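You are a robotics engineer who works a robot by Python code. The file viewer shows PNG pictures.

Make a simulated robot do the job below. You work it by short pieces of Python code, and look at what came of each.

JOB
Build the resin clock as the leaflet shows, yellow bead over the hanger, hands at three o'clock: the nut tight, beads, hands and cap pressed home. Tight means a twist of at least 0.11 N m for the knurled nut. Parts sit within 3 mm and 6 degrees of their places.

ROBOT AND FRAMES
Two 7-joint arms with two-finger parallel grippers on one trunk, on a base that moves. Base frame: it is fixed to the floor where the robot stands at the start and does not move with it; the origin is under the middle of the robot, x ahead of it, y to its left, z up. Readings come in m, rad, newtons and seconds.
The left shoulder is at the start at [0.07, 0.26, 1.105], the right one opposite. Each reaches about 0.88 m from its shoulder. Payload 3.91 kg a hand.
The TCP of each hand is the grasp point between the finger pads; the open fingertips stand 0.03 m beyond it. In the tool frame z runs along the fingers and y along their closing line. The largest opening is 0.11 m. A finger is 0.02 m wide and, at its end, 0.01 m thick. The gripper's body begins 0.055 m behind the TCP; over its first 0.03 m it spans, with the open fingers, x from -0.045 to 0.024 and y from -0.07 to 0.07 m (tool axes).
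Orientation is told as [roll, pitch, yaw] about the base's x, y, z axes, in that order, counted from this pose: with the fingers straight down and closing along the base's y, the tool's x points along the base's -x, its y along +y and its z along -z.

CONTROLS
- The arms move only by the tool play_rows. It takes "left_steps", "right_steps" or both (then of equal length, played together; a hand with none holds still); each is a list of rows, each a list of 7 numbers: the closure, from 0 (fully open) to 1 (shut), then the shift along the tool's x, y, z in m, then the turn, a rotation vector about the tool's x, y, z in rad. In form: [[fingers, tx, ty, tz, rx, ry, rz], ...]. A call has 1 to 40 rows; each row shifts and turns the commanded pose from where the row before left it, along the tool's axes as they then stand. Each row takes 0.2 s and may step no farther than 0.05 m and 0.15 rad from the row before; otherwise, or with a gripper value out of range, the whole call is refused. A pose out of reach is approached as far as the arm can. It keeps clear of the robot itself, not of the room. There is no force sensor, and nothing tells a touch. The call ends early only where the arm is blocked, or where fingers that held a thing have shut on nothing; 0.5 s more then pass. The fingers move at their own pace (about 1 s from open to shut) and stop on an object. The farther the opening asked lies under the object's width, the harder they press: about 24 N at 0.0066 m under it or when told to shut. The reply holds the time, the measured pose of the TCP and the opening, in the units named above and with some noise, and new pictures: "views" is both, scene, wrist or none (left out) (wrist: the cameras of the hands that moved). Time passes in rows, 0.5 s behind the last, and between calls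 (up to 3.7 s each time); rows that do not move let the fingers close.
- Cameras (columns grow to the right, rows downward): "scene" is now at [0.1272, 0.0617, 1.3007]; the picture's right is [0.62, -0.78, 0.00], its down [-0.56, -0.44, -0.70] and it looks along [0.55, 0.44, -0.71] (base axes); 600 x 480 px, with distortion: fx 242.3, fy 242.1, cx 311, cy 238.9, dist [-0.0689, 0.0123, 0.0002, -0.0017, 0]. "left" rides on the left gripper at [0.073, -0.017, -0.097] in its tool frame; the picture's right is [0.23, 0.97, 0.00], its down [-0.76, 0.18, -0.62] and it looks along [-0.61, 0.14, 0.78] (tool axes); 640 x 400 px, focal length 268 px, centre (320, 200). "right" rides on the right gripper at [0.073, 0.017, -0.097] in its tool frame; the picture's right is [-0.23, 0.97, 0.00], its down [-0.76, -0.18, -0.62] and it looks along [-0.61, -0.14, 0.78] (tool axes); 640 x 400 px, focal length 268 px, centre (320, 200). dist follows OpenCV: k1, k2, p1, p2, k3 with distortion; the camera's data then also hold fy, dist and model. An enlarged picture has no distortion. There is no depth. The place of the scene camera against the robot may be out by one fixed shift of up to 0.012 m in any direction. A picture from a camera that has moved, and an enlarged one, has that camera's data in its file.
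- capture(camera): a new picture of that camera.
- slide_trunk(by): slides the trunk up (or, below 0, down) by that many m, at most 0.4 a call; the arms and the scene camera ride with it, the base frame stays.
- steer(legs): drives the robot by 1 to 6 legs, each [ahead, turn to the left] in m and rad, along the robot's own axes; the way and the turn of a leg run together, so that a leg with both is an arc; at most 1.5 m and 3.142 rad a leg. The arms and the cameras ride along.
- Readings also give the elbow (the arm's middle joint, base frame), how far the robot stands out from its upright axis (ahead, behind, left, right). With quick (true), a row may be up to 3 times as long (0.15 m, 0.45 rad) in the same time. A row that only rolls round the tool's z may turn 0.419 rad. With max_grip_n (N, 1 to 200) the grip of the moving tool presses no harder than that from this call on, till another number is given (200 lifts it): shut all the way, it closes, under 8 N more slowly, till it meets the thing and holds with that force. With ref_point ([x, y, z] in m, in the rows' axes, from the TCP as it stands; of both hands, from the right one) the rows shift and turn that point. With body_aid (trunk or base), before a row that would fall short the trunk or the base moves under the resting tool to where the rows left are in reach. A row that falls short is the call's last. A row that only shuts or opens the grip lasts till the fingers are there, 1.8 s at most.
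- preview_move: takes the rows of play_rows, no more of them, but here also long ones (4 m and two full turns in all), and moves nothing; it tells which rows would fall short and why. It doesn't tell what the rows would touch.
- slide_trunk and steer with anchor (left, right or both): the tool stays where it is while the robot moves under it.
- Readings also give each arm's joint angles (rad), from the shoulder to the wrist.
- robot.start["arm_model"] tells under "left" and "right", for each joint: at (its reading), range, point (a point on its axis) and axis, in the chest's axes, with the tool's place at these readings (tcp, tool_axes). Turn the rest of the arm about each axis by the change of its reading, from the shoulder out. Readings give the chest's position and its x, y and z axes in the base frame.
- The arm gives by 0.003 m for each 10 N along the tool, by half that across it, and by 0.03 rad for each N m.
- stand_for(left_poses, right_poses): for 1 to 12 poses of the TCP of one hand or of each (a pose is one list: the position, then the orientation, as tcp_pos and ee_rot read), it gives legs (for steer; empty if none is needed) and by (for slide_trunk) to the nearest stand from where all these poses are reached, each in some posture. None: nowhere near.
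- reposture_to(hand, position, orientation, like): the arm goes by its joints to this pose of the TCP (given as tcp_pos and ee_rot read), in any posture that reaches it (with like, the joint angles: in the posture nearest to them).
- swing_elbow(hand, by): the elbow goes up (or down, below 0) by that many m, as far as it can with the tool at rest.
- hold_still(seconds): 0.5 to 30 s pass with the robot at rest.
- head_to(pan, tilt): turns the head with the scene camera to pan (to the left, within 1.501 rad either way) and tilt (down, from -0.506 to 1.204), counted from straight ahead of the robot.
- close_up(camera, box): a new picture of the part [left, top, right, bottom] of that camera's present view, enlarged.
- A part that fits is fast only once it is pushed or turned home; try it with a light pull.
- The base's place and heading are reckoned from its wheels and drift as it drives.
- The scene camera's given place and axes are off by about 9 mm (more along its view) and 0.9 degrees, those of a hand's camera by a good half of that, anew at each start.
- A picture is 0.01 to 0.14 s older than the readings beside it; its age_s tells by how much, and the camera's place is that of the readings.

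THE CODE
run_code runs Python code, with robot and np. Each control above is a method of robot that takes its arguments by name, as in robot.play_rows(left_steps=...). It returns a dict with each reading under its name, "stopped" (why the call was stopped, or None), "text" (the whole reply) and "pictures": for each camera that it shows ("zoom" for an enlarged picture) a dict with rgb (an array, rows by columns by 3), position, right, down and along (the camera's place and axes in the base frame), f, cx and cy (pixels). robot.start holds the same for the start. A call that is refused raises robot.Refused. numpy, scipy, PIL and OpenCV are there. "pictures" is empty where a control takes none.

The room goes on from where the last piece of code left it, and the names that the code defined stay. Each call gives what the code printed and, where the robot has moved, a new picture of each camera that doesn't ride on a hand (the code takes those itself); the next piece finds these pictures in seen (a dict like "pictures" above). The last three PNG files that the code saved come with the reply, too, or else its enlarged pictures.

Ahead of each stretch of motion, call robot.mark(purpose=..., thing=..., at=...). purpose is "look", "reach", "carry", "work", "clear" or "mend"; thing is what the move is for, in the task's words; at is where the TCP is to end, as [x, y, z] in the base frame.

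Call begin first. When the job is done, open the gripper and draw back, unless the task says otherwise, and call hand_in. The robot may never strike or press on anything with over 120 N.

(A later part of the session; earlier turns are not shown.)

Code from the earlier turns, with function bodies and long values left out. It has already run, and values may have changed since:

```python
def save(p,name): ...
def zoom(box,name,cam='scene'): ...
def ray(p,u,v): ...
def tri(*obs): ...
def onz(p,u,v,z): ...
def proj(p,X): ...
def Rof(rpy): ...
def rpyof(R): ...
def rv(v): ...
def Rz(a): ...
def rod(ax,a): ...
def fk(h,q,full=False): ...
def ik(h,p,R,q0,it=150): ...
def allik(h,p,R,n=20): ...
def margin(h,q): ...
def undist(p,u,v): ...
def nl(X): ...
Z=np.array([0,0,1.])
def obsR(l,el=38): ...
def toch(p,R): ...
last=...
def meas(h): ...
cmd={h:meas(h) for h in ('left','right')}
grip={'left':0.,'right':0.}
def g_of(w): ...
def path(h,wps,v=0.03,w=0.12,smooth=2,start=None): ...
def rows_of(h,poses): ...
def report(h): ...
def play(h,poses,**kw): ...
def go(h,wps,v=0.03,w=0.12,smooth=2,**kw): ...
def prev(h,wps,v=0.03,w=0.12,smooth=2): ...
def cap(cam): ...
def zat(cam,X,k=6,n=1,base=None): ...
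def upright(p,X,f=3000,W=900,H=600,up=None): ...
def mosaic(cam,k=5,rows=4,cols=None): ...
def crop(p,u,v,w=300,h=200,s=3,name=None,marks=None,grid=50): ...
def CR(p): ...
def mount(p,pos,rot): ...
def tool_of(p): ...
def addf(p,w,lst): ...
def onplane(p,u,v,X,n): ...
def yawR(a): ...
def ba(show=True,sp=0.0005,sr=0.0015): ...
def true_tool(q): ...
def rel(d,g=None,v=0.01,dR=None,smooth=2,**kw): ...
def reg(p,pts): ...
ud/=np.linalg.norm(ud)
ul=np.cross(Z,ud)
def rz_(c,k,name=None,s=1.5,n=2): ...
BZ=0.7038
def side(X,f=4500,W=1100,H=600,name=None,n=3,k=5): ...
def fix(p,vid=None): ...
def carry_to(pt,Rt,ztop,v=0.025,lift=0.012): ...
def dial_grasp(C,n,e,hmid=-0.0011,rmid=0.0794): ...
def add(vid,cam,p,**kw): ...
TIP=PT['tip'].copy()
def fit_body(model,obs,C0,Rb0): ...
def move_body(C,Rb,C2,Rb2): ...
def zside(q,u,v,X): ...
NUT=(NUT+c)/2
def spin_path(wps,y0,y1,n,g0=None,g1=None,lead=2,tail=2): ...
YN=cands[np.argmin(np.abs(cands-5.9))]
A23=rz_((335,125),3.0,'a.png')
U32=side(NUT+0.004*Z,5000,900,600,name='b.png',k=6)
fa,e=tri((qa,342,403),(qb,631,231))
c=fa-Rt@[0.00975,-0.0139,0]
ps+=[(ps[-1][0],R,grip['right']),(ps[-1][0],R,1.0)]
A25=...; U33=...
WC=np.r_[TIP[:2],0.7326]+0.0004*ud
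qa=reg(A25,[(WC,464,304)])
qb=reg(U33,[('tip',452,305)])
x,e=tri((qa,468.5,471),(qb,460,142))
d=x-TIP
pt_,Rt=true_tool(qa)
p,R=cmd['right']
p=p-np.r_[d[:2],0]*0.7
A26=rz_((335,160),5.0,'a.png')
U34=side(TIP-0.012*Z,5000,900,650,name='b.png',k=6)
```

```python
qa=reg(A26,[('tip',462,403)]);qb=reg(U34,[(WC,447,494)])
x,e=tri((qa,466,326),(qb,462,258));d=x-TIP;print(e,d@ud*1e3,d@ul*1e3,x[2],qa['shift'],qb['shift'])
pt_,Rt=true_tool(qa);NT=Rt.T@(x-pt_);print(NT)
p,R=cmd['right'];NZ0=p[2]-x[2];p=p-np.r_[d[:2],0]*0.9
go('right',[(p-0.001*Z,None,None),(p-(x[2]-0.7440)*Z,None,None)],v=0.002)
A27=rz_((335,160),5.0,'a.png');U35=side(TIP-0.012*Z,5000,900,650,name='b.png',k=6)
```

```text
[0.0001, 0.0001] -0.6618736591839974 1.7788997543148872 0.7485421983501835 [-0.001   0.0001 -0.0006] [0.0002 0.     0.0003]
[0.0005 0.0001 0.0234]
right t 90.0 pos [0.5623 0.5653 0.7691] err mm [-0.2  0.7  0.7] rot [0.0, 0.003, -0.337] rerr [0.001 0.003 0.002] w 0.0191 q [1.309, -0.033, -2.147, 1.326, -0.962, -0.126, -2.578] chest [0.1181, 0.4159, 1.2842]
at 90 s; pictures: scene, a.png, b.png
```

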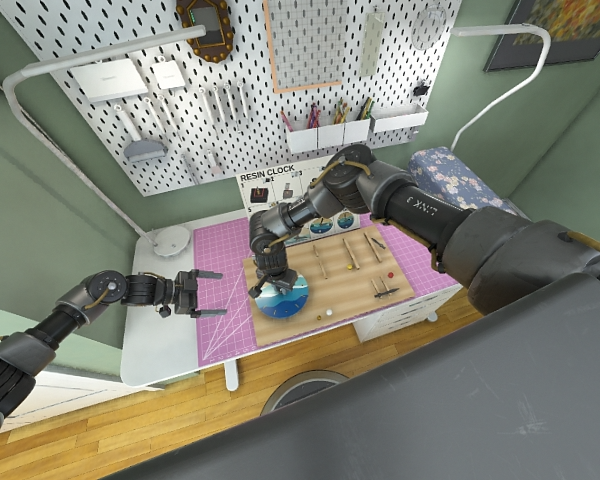

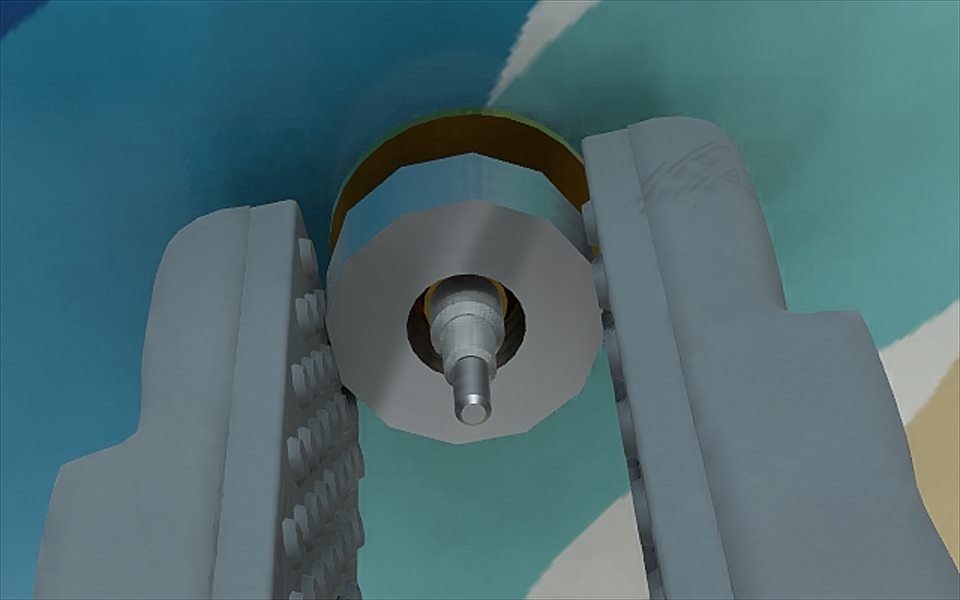

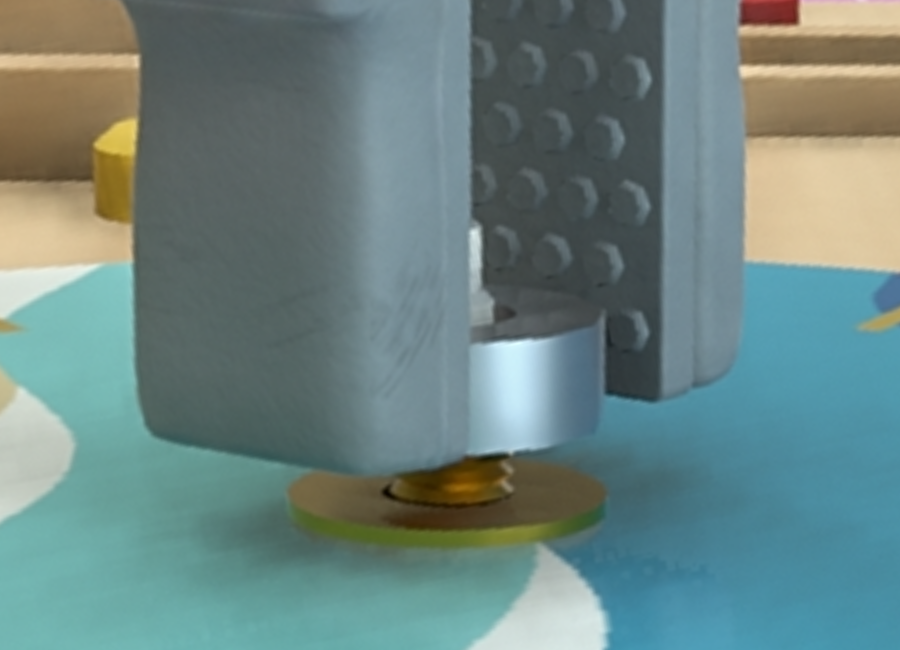

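```python
qa=reg(A27,[('tip',473,413)]);qb=reg(U35,[(WC,447,495)])
x,e=tri((qa,466,326),(qb,451,314));d=x-TIP;print(e,d@ud*1e3,d@ul*1e3,x[2])
rel(-0.0015*Z,v=0.001,smooth=1)
A28=rz_((335,160),5.0,'a.png');U36=side(TIP-0.012*Z,5000,900,650,name='b.png',k=6)
```

```text
[0.0001, 0.0001] 0.011520298582720327 0.06569872732211594 0.7445898979525143
right t 90.5 pos [0.5621 0.5651 0.7679] err mm [-0.4  0.5  1. ] rot [0.0, 0.003, -0.337] rerr [0.001 0.003 0.002] w 0.0191 q [1.306, -0.035, -2.149, 1.321, -0.962, -0.124, -2.581] chest [0.1181, 0.4158, 1.2842]
at 91 s; pictures: scene, a.png, b.png
```

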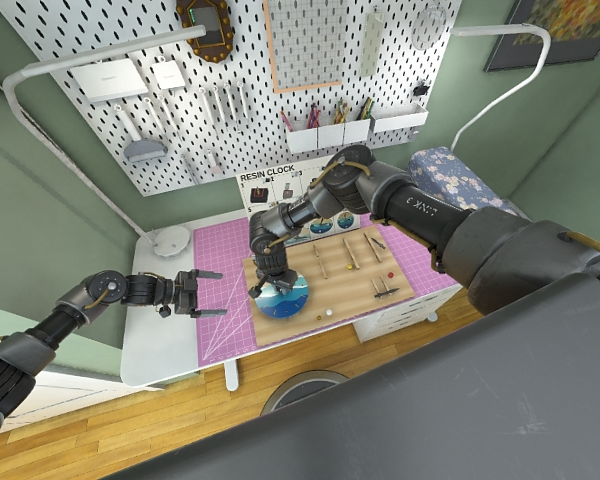

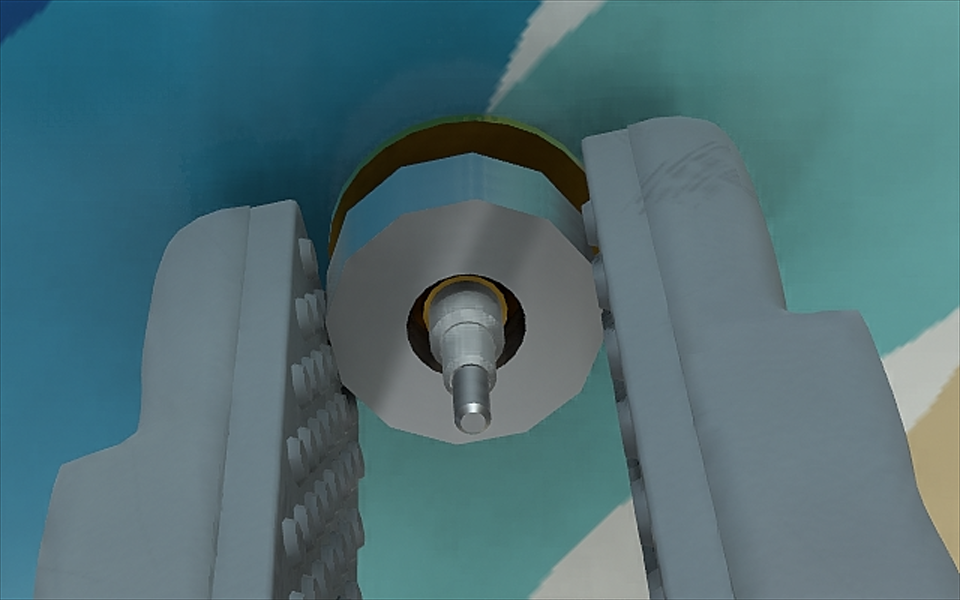

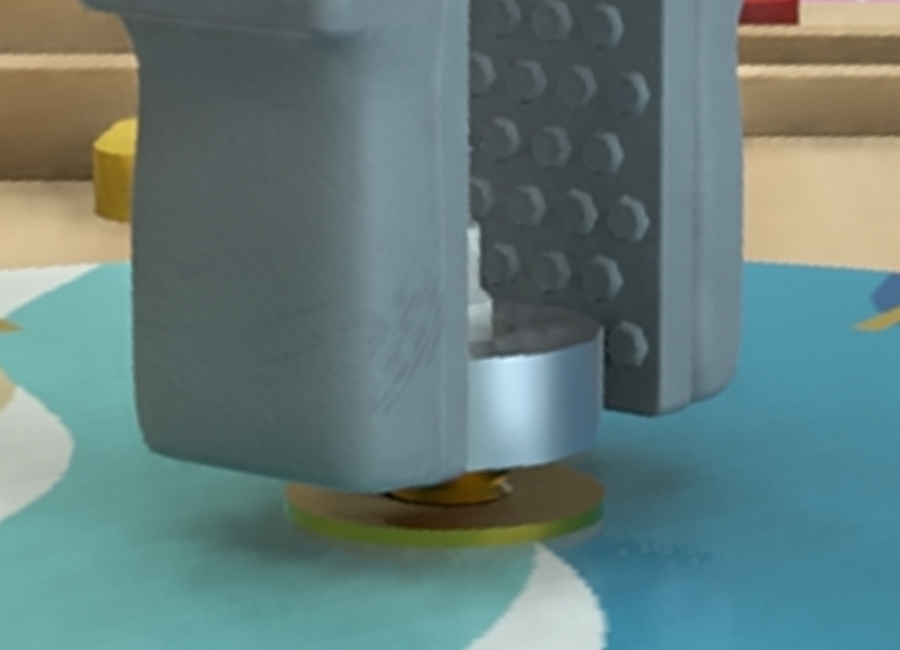

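```python
yaw_now=YN
def spin(dy,dz,step=0.3,g=1.0,off=None,ease=True,**kw):
    global yaw_now
    off=np.r_[NT[:2],0] if off is None else off
    p,R=cmd['right'];c=p+R@off;n=int(np.ceil(abs(dy)/step))+(1 if ease else 0)
    w=np.ones(n)
    if ease and n>2: w[0]=w[-1]=0.5
    s=np.cumsum(w)/w.sum();ps=[]
    for a in s: R1=Rz(dy*a)@R;ps.append((c+dz*a*Z-R1@off,R1,g))
    r=play('right',ps,quick=step>0.149,**kw);yaw_now+=dy;return r
robot.mark(purpose='work',thing='knurled nut',at=[TIP[0],TIP[1],0.764])
spin(-np.pi,-0.0007)
A29=rz_((335,160),5.0,'a.png');U37=side(TIP-0.012*Z,5000,900,650,name='b.png',k=6);U27=side(TIP-0.025*Z,1900,1200,450,name='c.png',k=3.4)
```

```text
right t 93.3 pos [0.5612 0.5654 0.7661] err mm [-0.5  0.3 -0.1] rot [0.0, 0.002, 2.801] rerr [-0.001 -0.002 -0.002] w 0.0191 q [1.065, 0.052, -1.648, 1.227, -1.292, -0.442, 0.3] chest [0.1173, 0.4158, 1.2848]
at 93 s; pictures: scene, a.png, b.png, c.png
```

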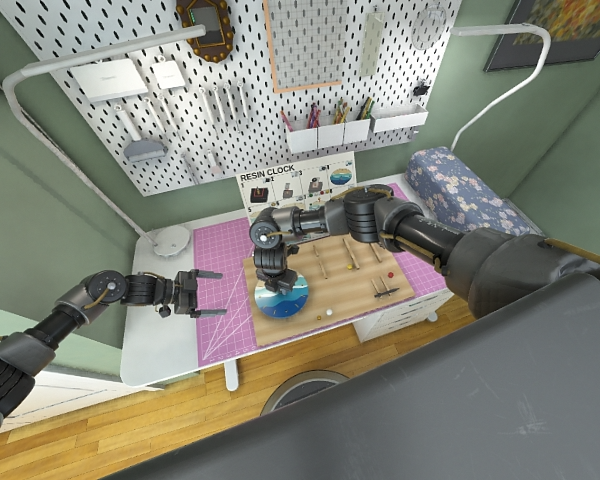

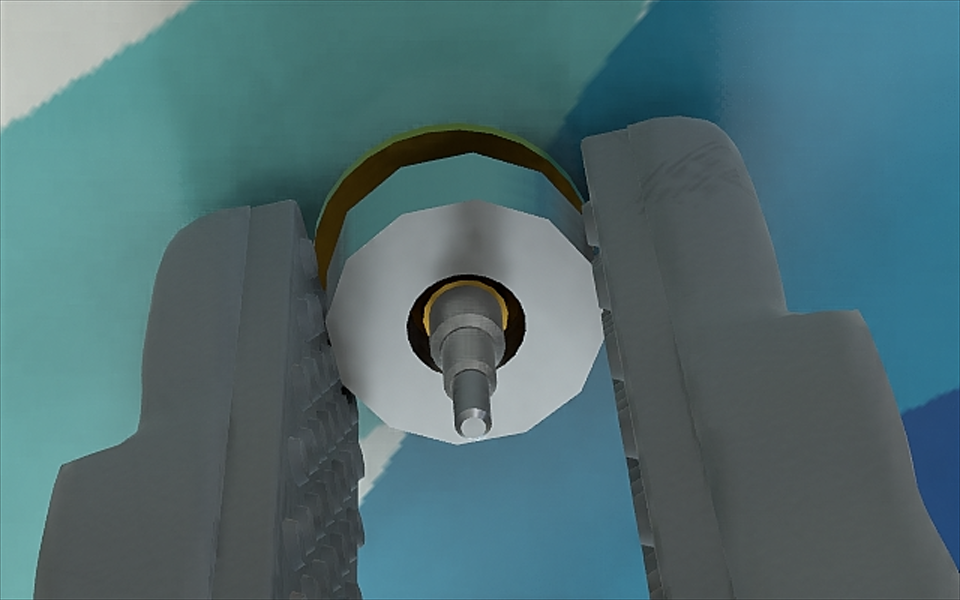

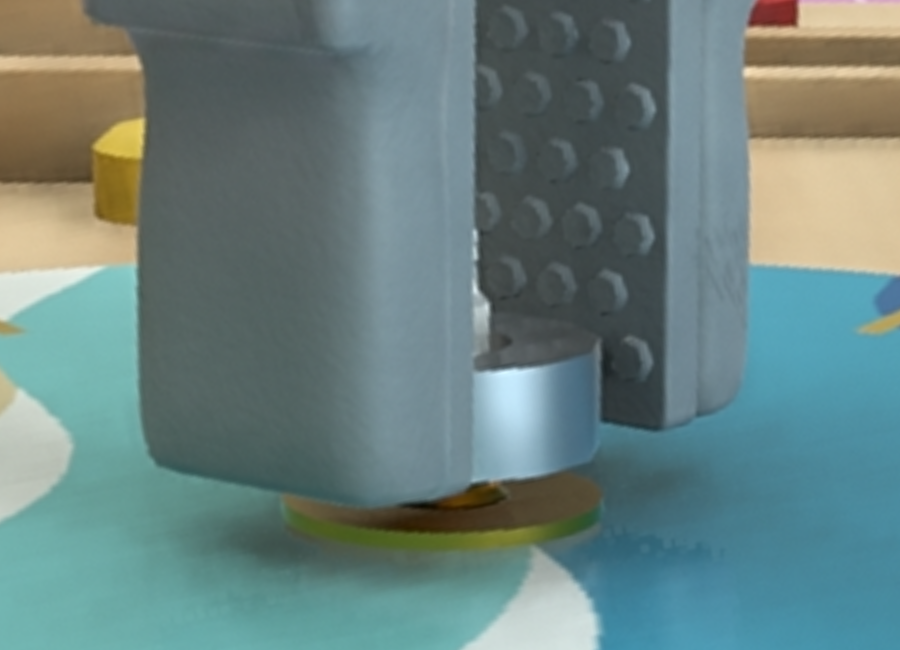

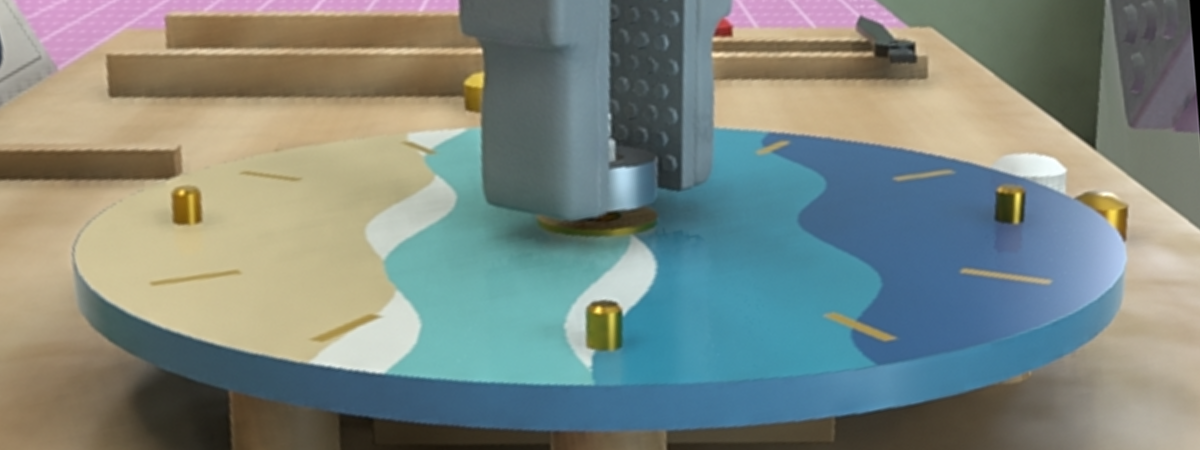

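```python
spin(-2.3,-0.0006)
A30=rz_((335,160),5.0,'a.png');U38=side(TIP-0.012*Z,5000,900,650,name='b.png',k=6)
```

```text
right t 95.5 pos [0.5618 0.5647 0.7666] err mm [-0.7 -0.3  1. ] rot [-0.001, 0.001, 0.502] rerr [-0.001  0.    -0.001] w 0.0191 q [1.021, 0.054, -1.56, 1.201, -1.333, -0.499, 2.548] chest [0.1181, 0.417, 1.2852]
at 96 s; pictures: scene, a.png, b.png
```

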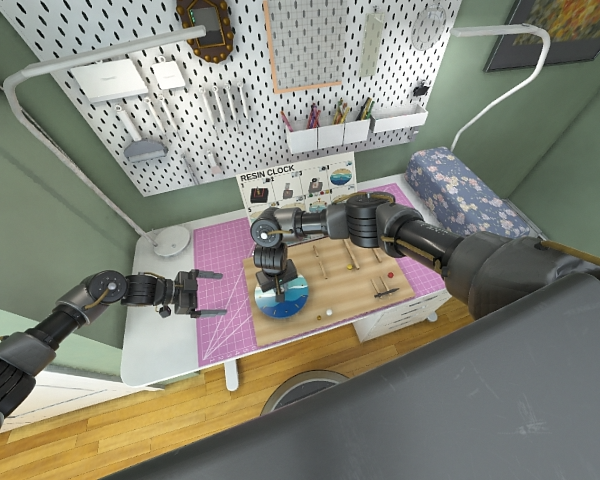

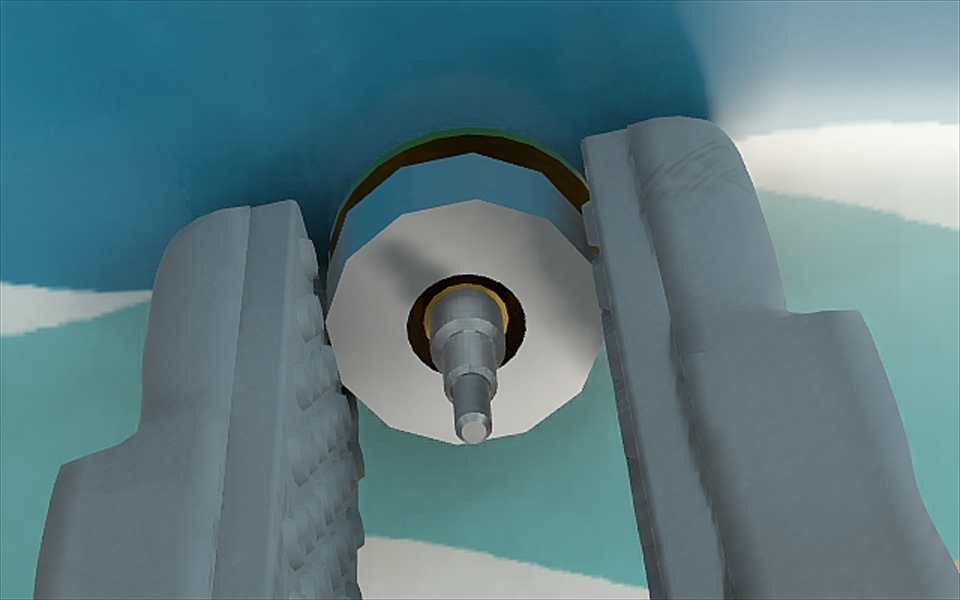

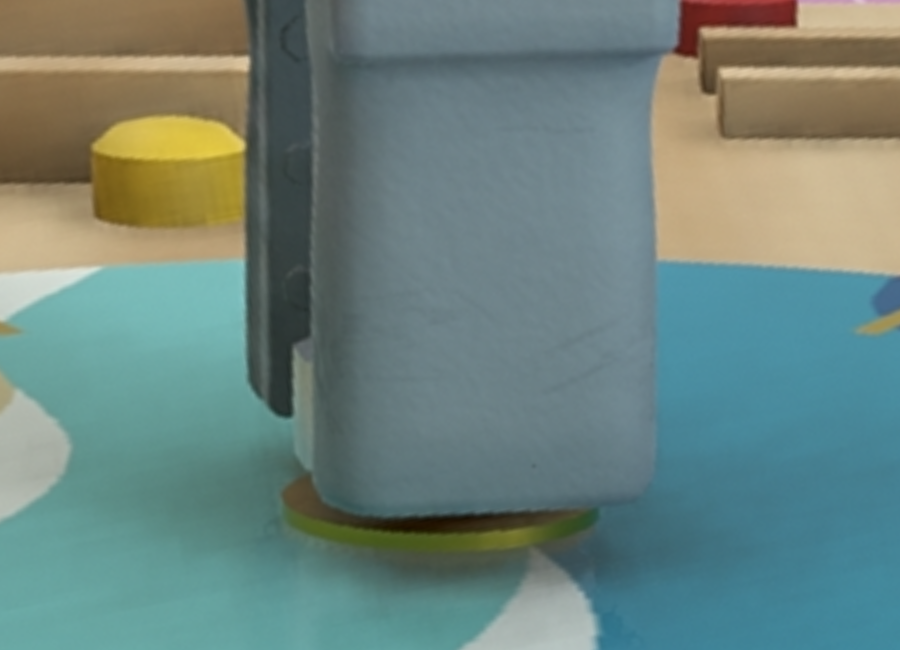

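```python
def rewind(dy=np.radians(300),dz=0.0):
    p,R=cmd['right'];play('right',[(p,R,g_of(0.028))])
    spin(dy,dz,0.41,g_of(0.028))
rewind(dz=0.0005)
A31=rz_((335,160),5.0,'a.png');U39=side(TIP-0.012*Z,5000,900,650,name='b.png',k=6)
```

```text
right t 96.3 pos [0.5616 0.5653 0.7651] err mm [-0.9  0.3 -0.5] rot [-0.001, 0.001, 0.5] rerr [-0.001  0.    -0.003] w 0.0283 q [1.018, 0.058, -1.56, 1.203, -1.332, -0.501, 2.55] chest [0.1184, 0.4171, 1.2851]  
right t 99.6 pos [0.5612 0.5651 0.7652] err mm [-1.2  0.6 -0.9] rot [0.001, 0.002, -0.541] rerr [0.002 0.001 0.003] w 0.0283 q [1.337, -0.058, -2.227, 1.335, -0.897, -0.087, -2.334] chest [0.119, 0.4156, 1.2848]
at 100 s; pictures: scene, a.png, b.png
```

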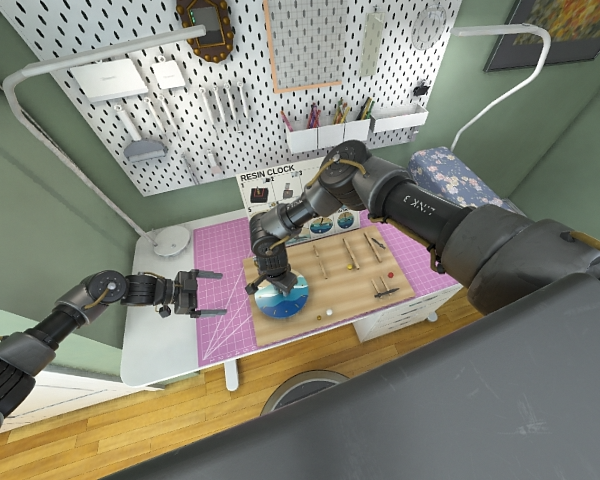

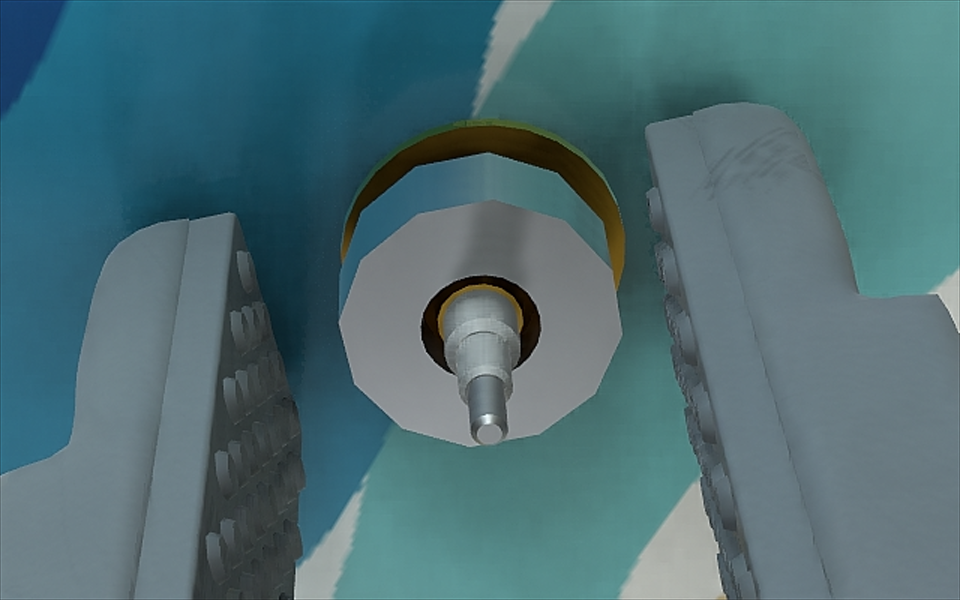

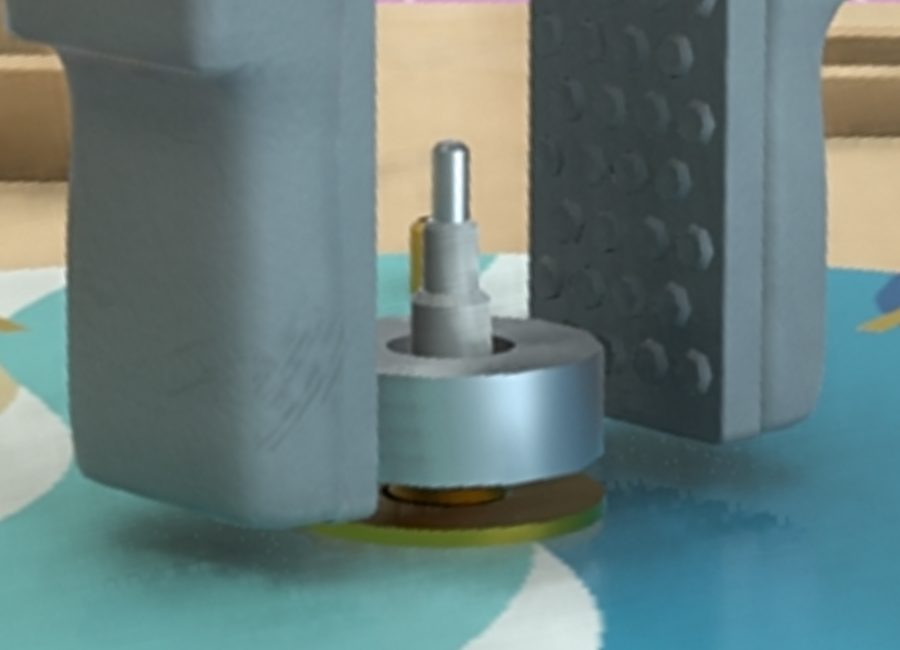

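```python
p,R=cmd['right'];p=p+R@[0,0.0008,0]+0.0006*Z
play('right',[(p,R,g_of(0.028)),(p,R,1.0)])
spin(-5.4,-0.0011,0.35)
A32=rz_((335,160),5.0,'a.png');U40=side(TIP-0.012*Z,5000,900,650,name='b.png',k=6);U27=side(TIP-0.025*Z,1900,1200,450,name='c.png',k=3.4)
```

```text
right t 100.4 pos [0.5623 0.5649 0.7653] err mm [-0.6 -0.3 -1.4] rot [-0.002, 0.0, -0.544] rerr [-0.002  0.001  0.   ] w 0.0184 q [1.337, -0.061, -2.225, 1.328, -0.899, -0.084, -2.334] chest [0.1192, 0.4155, 1.2848]  
right t 104.4 pos [0.5618 0.566  0.7649] err mm [-1.2  0.4 -0.7] rot [0.001, 0.0, 0.337] rerr [ 0.001  0.    -0.002] w 0.0179 q [1.025, 0.054, -1.571, 1.203, -1.326, -0.494, 2.716] chest [0.1191, 0.4158, 1.2848]
at 104 s; pictures: scene, a.png, b.png, c.png
```

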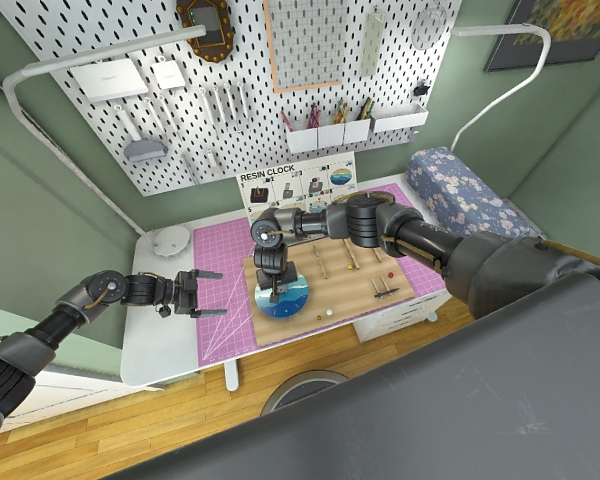

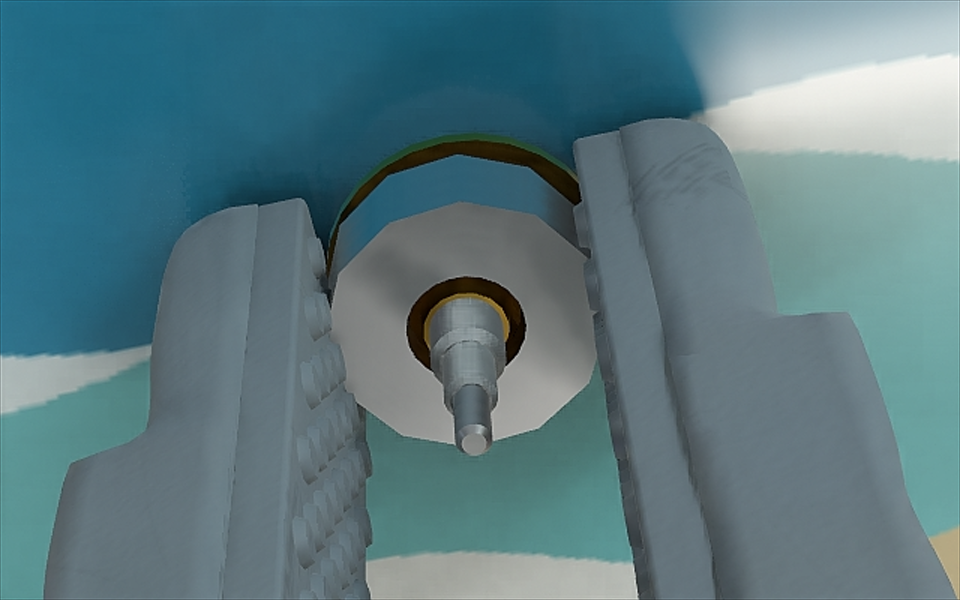

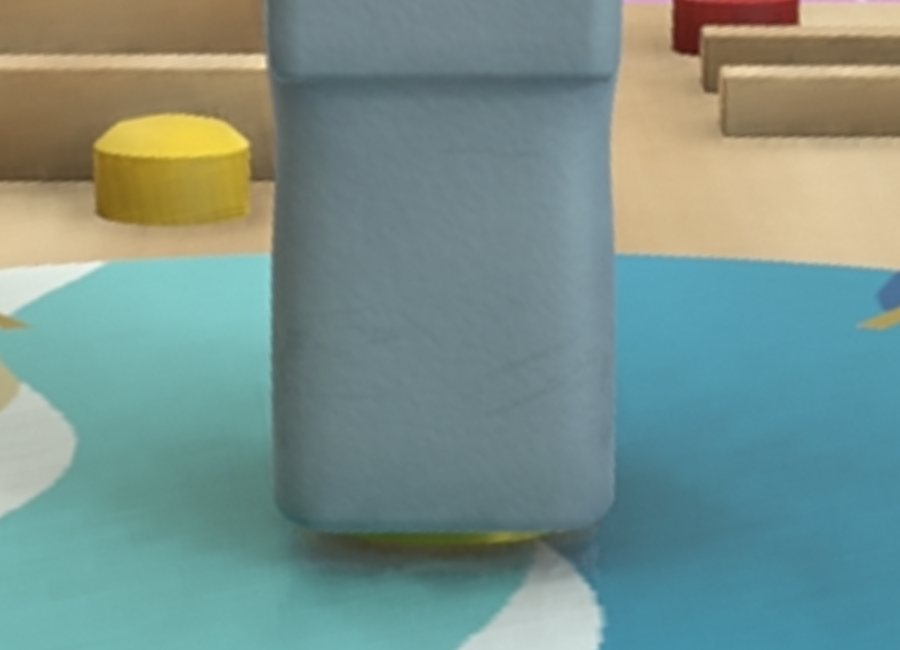

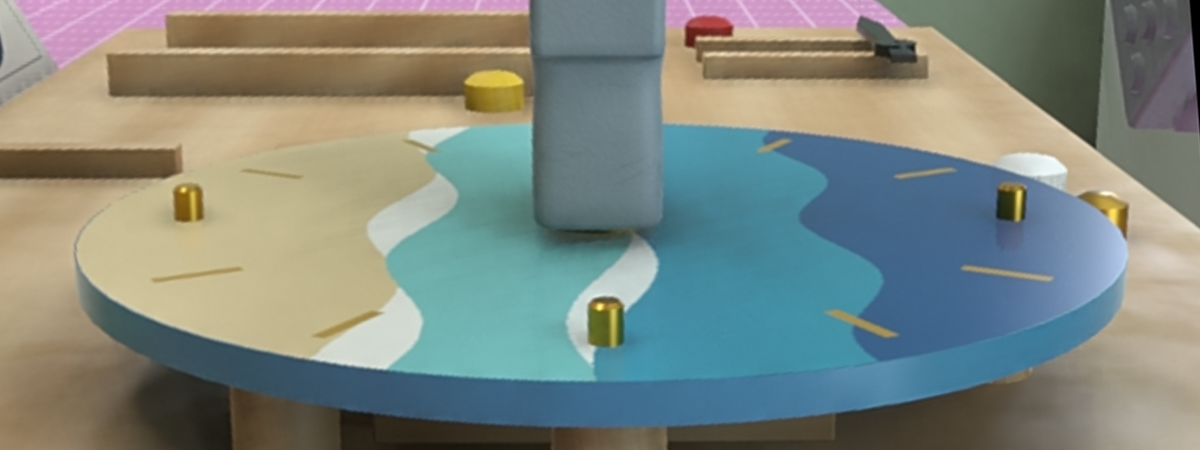

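```python
rewind(np.radians(305),dz=0.0)
A33=rz_((335,160),5.0,'a.png');U41=side(TIP-0.012*Z,5000,900,650,name='b.png',k=6);U27=side(TIP-0.025*Z,1900,1200,450,name='c.png',k=3.4)
```

```text
right t 105.3 pos [0.5622 0.5658 0.7644] err mm [-0.8  0.2 -1.2] rot [0.001, 0.001, 0.339] rerr [0.001 0.001 0.   ] w 0.0277 q [1.023, 0.054, -1.571, 1.199, -1.325, -0.494, 2.712] chest [0.1192, 0.4156, 1.2849]  
right t 108.6 pos [0.5622 0.5657 0.7642] err mm [-0.6  0.5 -1.4] rot [-0.002, 0.0, -0.617] rerr [-0.002  0.001  0.004] w 0.0277 q [1.307, -0.044, -2.168, 1.312, -0.944, -0.112, -2.299] chest [0.1193, 0.4155, 1.2848]
at 109 s; pictures: scene, a.png, b.png, c.png
```

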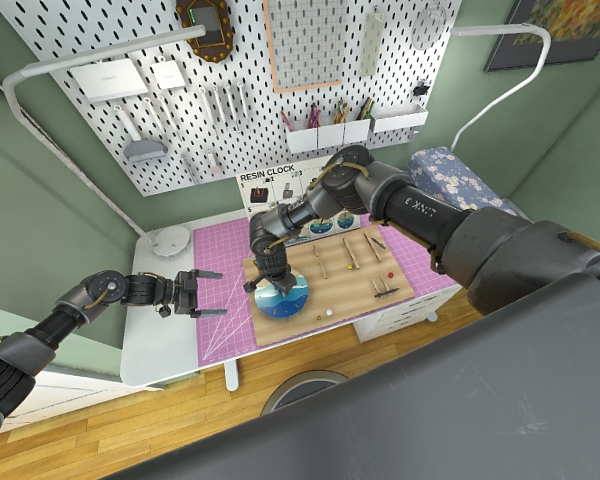

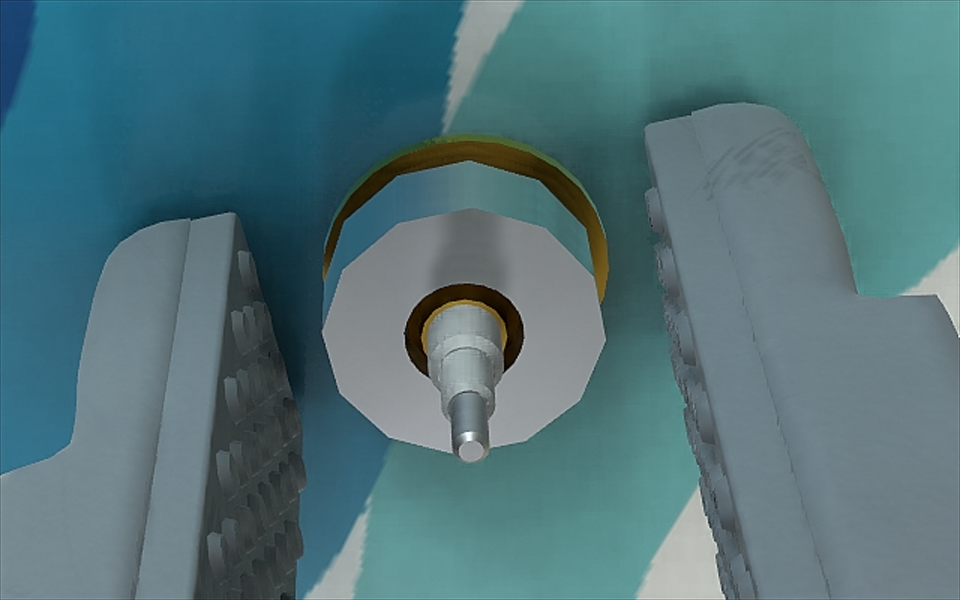

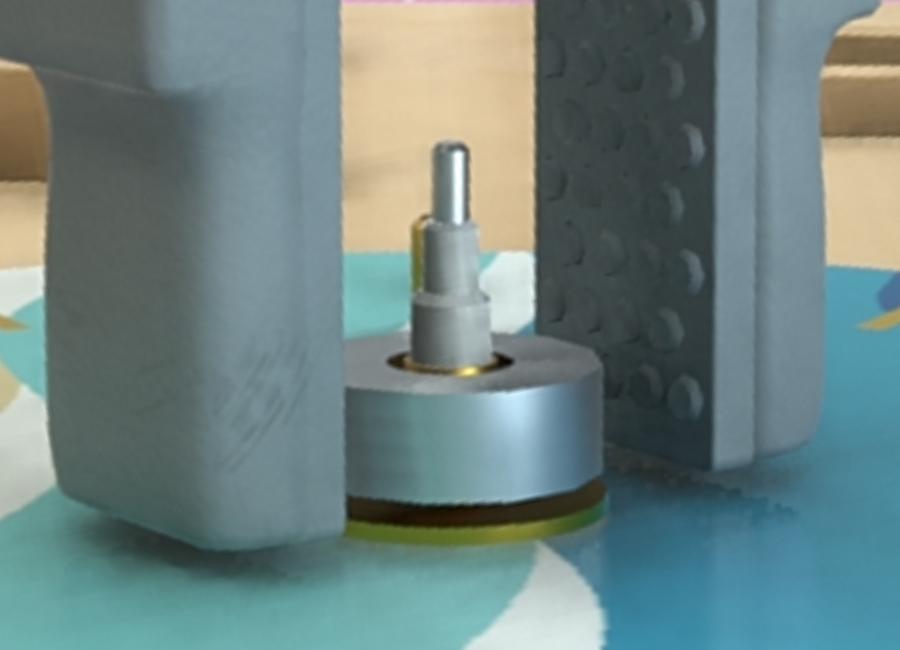

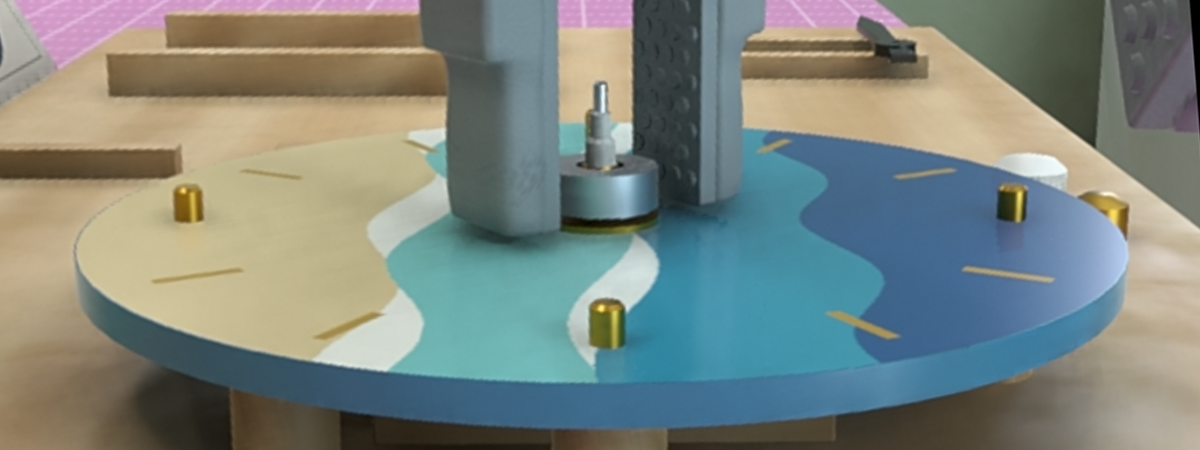

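```python
p,R=cmd['right'];p=p+0.0011*Z
play('right',[(p,R,g_of(0.028)),(p,R,g_of(0.028)),(p,R,1.0)])
spin(-5.35,-0.0014,0.35)
A34=rz_((335,160),5.0,'a.png');U42=side(TIP-0.012*Z,5000,900,650,name='b.png',k=6);U27=side(TIP-0.025*Z,1900,1200,450,name='c.png',k=3.4)
```

```text
right t 109.9 pos [0.5622 0.566  0.7661] err mm [-0.6  0.8 -0.6] rot [0.0, 0.0, -0.62] rerr [0.    0.    0.001] w 0.0184 q [1.311, -0.044, -2.166, 1.316, -0.948, -0.113, -2.292] chest [0.119, 0.4155, 1.2849]  
right t 113.7 pos [0.5629 0.5658 0.7645] err mm [-0.1  0.2 -0.8] rot [0.0, -0.001, 0.306] rerr [ 0.    -0.001 -0.006] w 0.0183 q [1.0, 0.054, -1.524, 1.187, -1.347, -0.529, 2.721] chest [0.1182, 0.4164, 1.285]
at 114 s; pictures: scene, a.png, b.png, c.png
```

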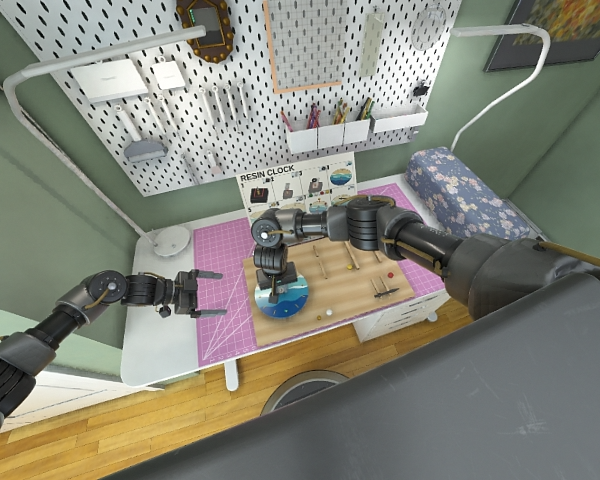

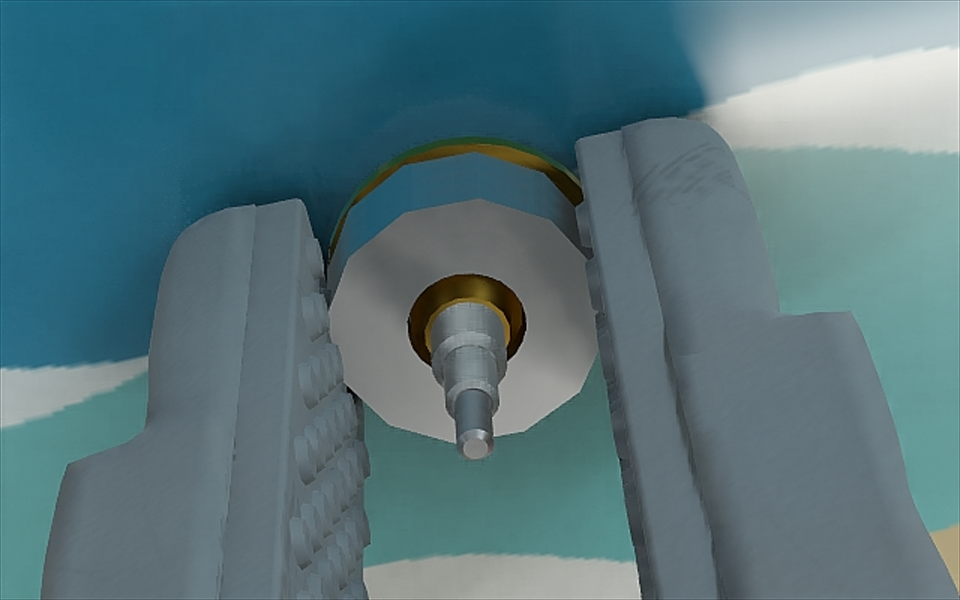

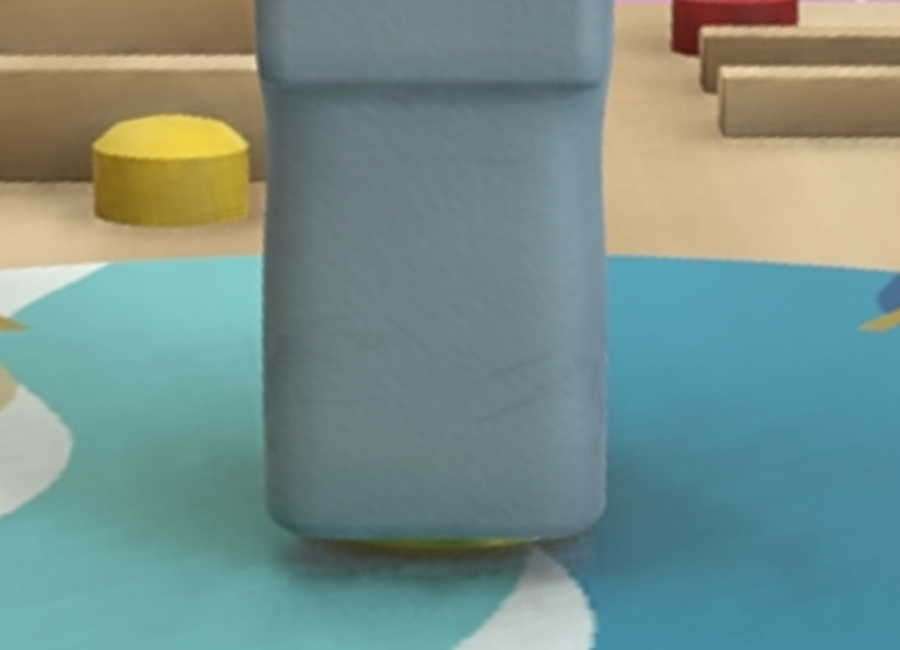

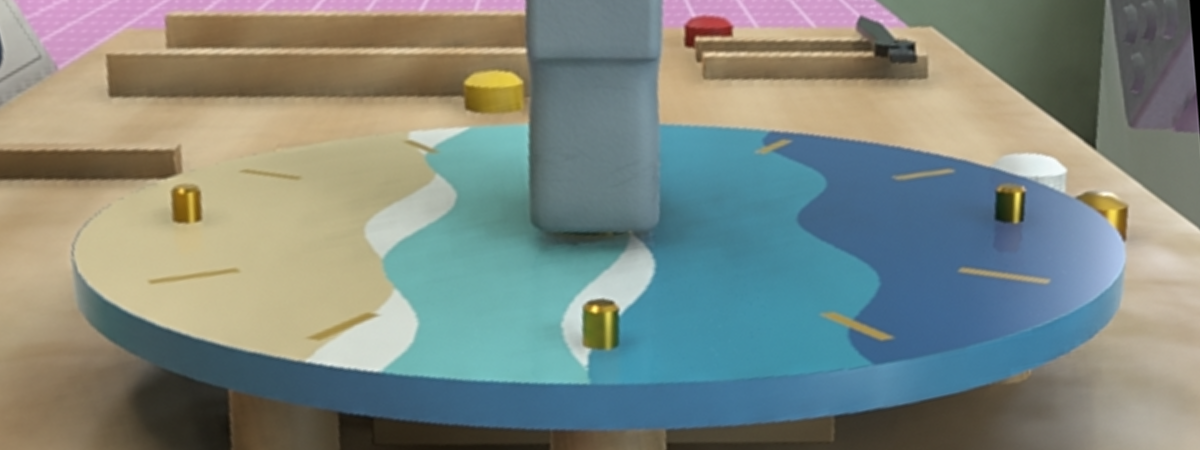

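```python
rewind(np.radians(270),dz=0.0008)
A35=rz_((335,160),5.0,'a.png');U43=side(TIP-0.012*Z,5000,900,650,name='b.png',k=6)
```

```text
right t 114.5 pos [0.5617 0.566  0.7624] err mm [-1.3  0.4 -2.9] rot [0.002, 0.0, 0.315] rerr [0.002 0.001 0.003] w 0.028 q [0.998, 0.054, -1.524, 1.187, -1.346, -0.529, 2.712] chest [0.1183, 0.4165, 1.285]  
right t 117.5 pos [0.5624 0.5654 0.7649] err mm [-0.2  0.3 -1.2] rot [0.001, -0.001, -1.254] rerr [-0.001 -0.001  0.005] w 0.028 q [1.309, -0.042, -2.168, 1.319, -0.948, -0.119, -1.656] chest [0.1182, 0.4169, 1.2837]
at 118 s; pictures: scene, a.png, b.png
```

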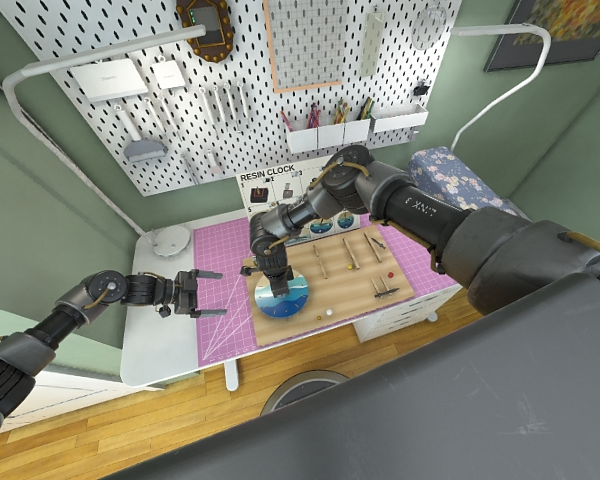

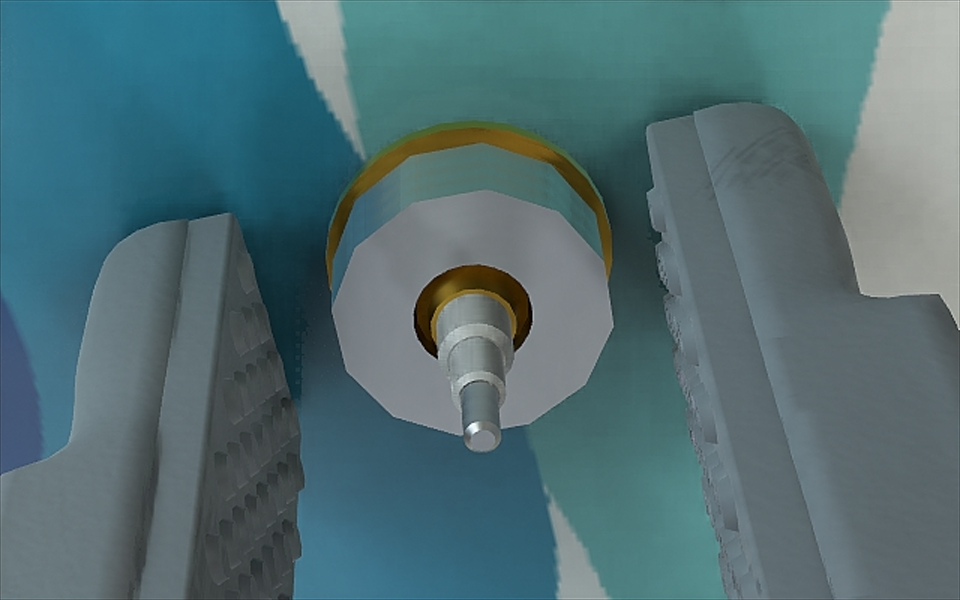

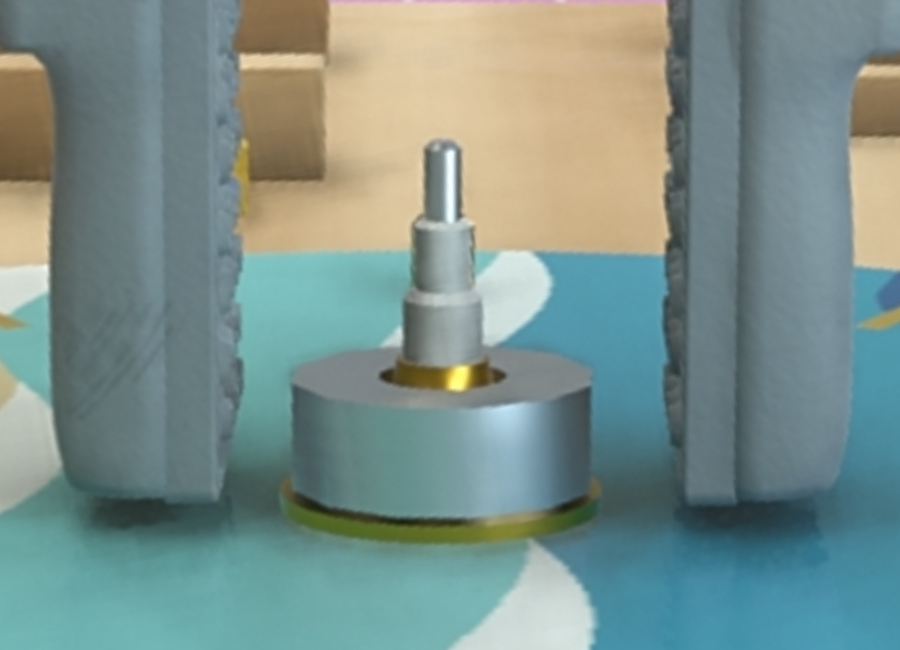

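```python
p,R=cmd['right'];p=p+R@[0.0003,0.0004,0]
play('right',[(p,R,g_of(0.028)),(p,R,1.0)],max_grip_n=20)
spin(-np.radians(150),-0.0007,0.28)
def nutlook():
    global A36,U44,U27
    A36=rz_((335,160),5.0,'a.png');U44=side(TIP-0.012*Z,5000,900,650,name='b.png',k=6);U27=side(TIP-0.025*Z,1900,1200,450,name='c.png',k=3.4)
nutlook()
```

```text
right t 118.6 pos [0.5609 0.566  0.7652] err mm [-2.   0.5 -0.9] rot [0.001, -0.003, -1.254] rerr [-0.003 -0.002  0.005] w 0.0182 q [1.311, -0.045, -2.168, 1.316, -0.949, -0.115, -1.656] chest [0.1181, 0.4167, 1.2838]  
right t 121.2 pos [0.5609 0.5659 0.7647] err mm [-1.6 -0.4 -0.7] rot [0.001, 0.0, 2.408] rerr [-0.001  0.001  0.002] w 0.018 q [1.049, 0.051, -1.627, 1.206, -1.297, -0.454, 0.67] chest [0.1183, 0.416, 1.2856]
at 121 s; pictures: scene, a.png, b.png, c.png
```

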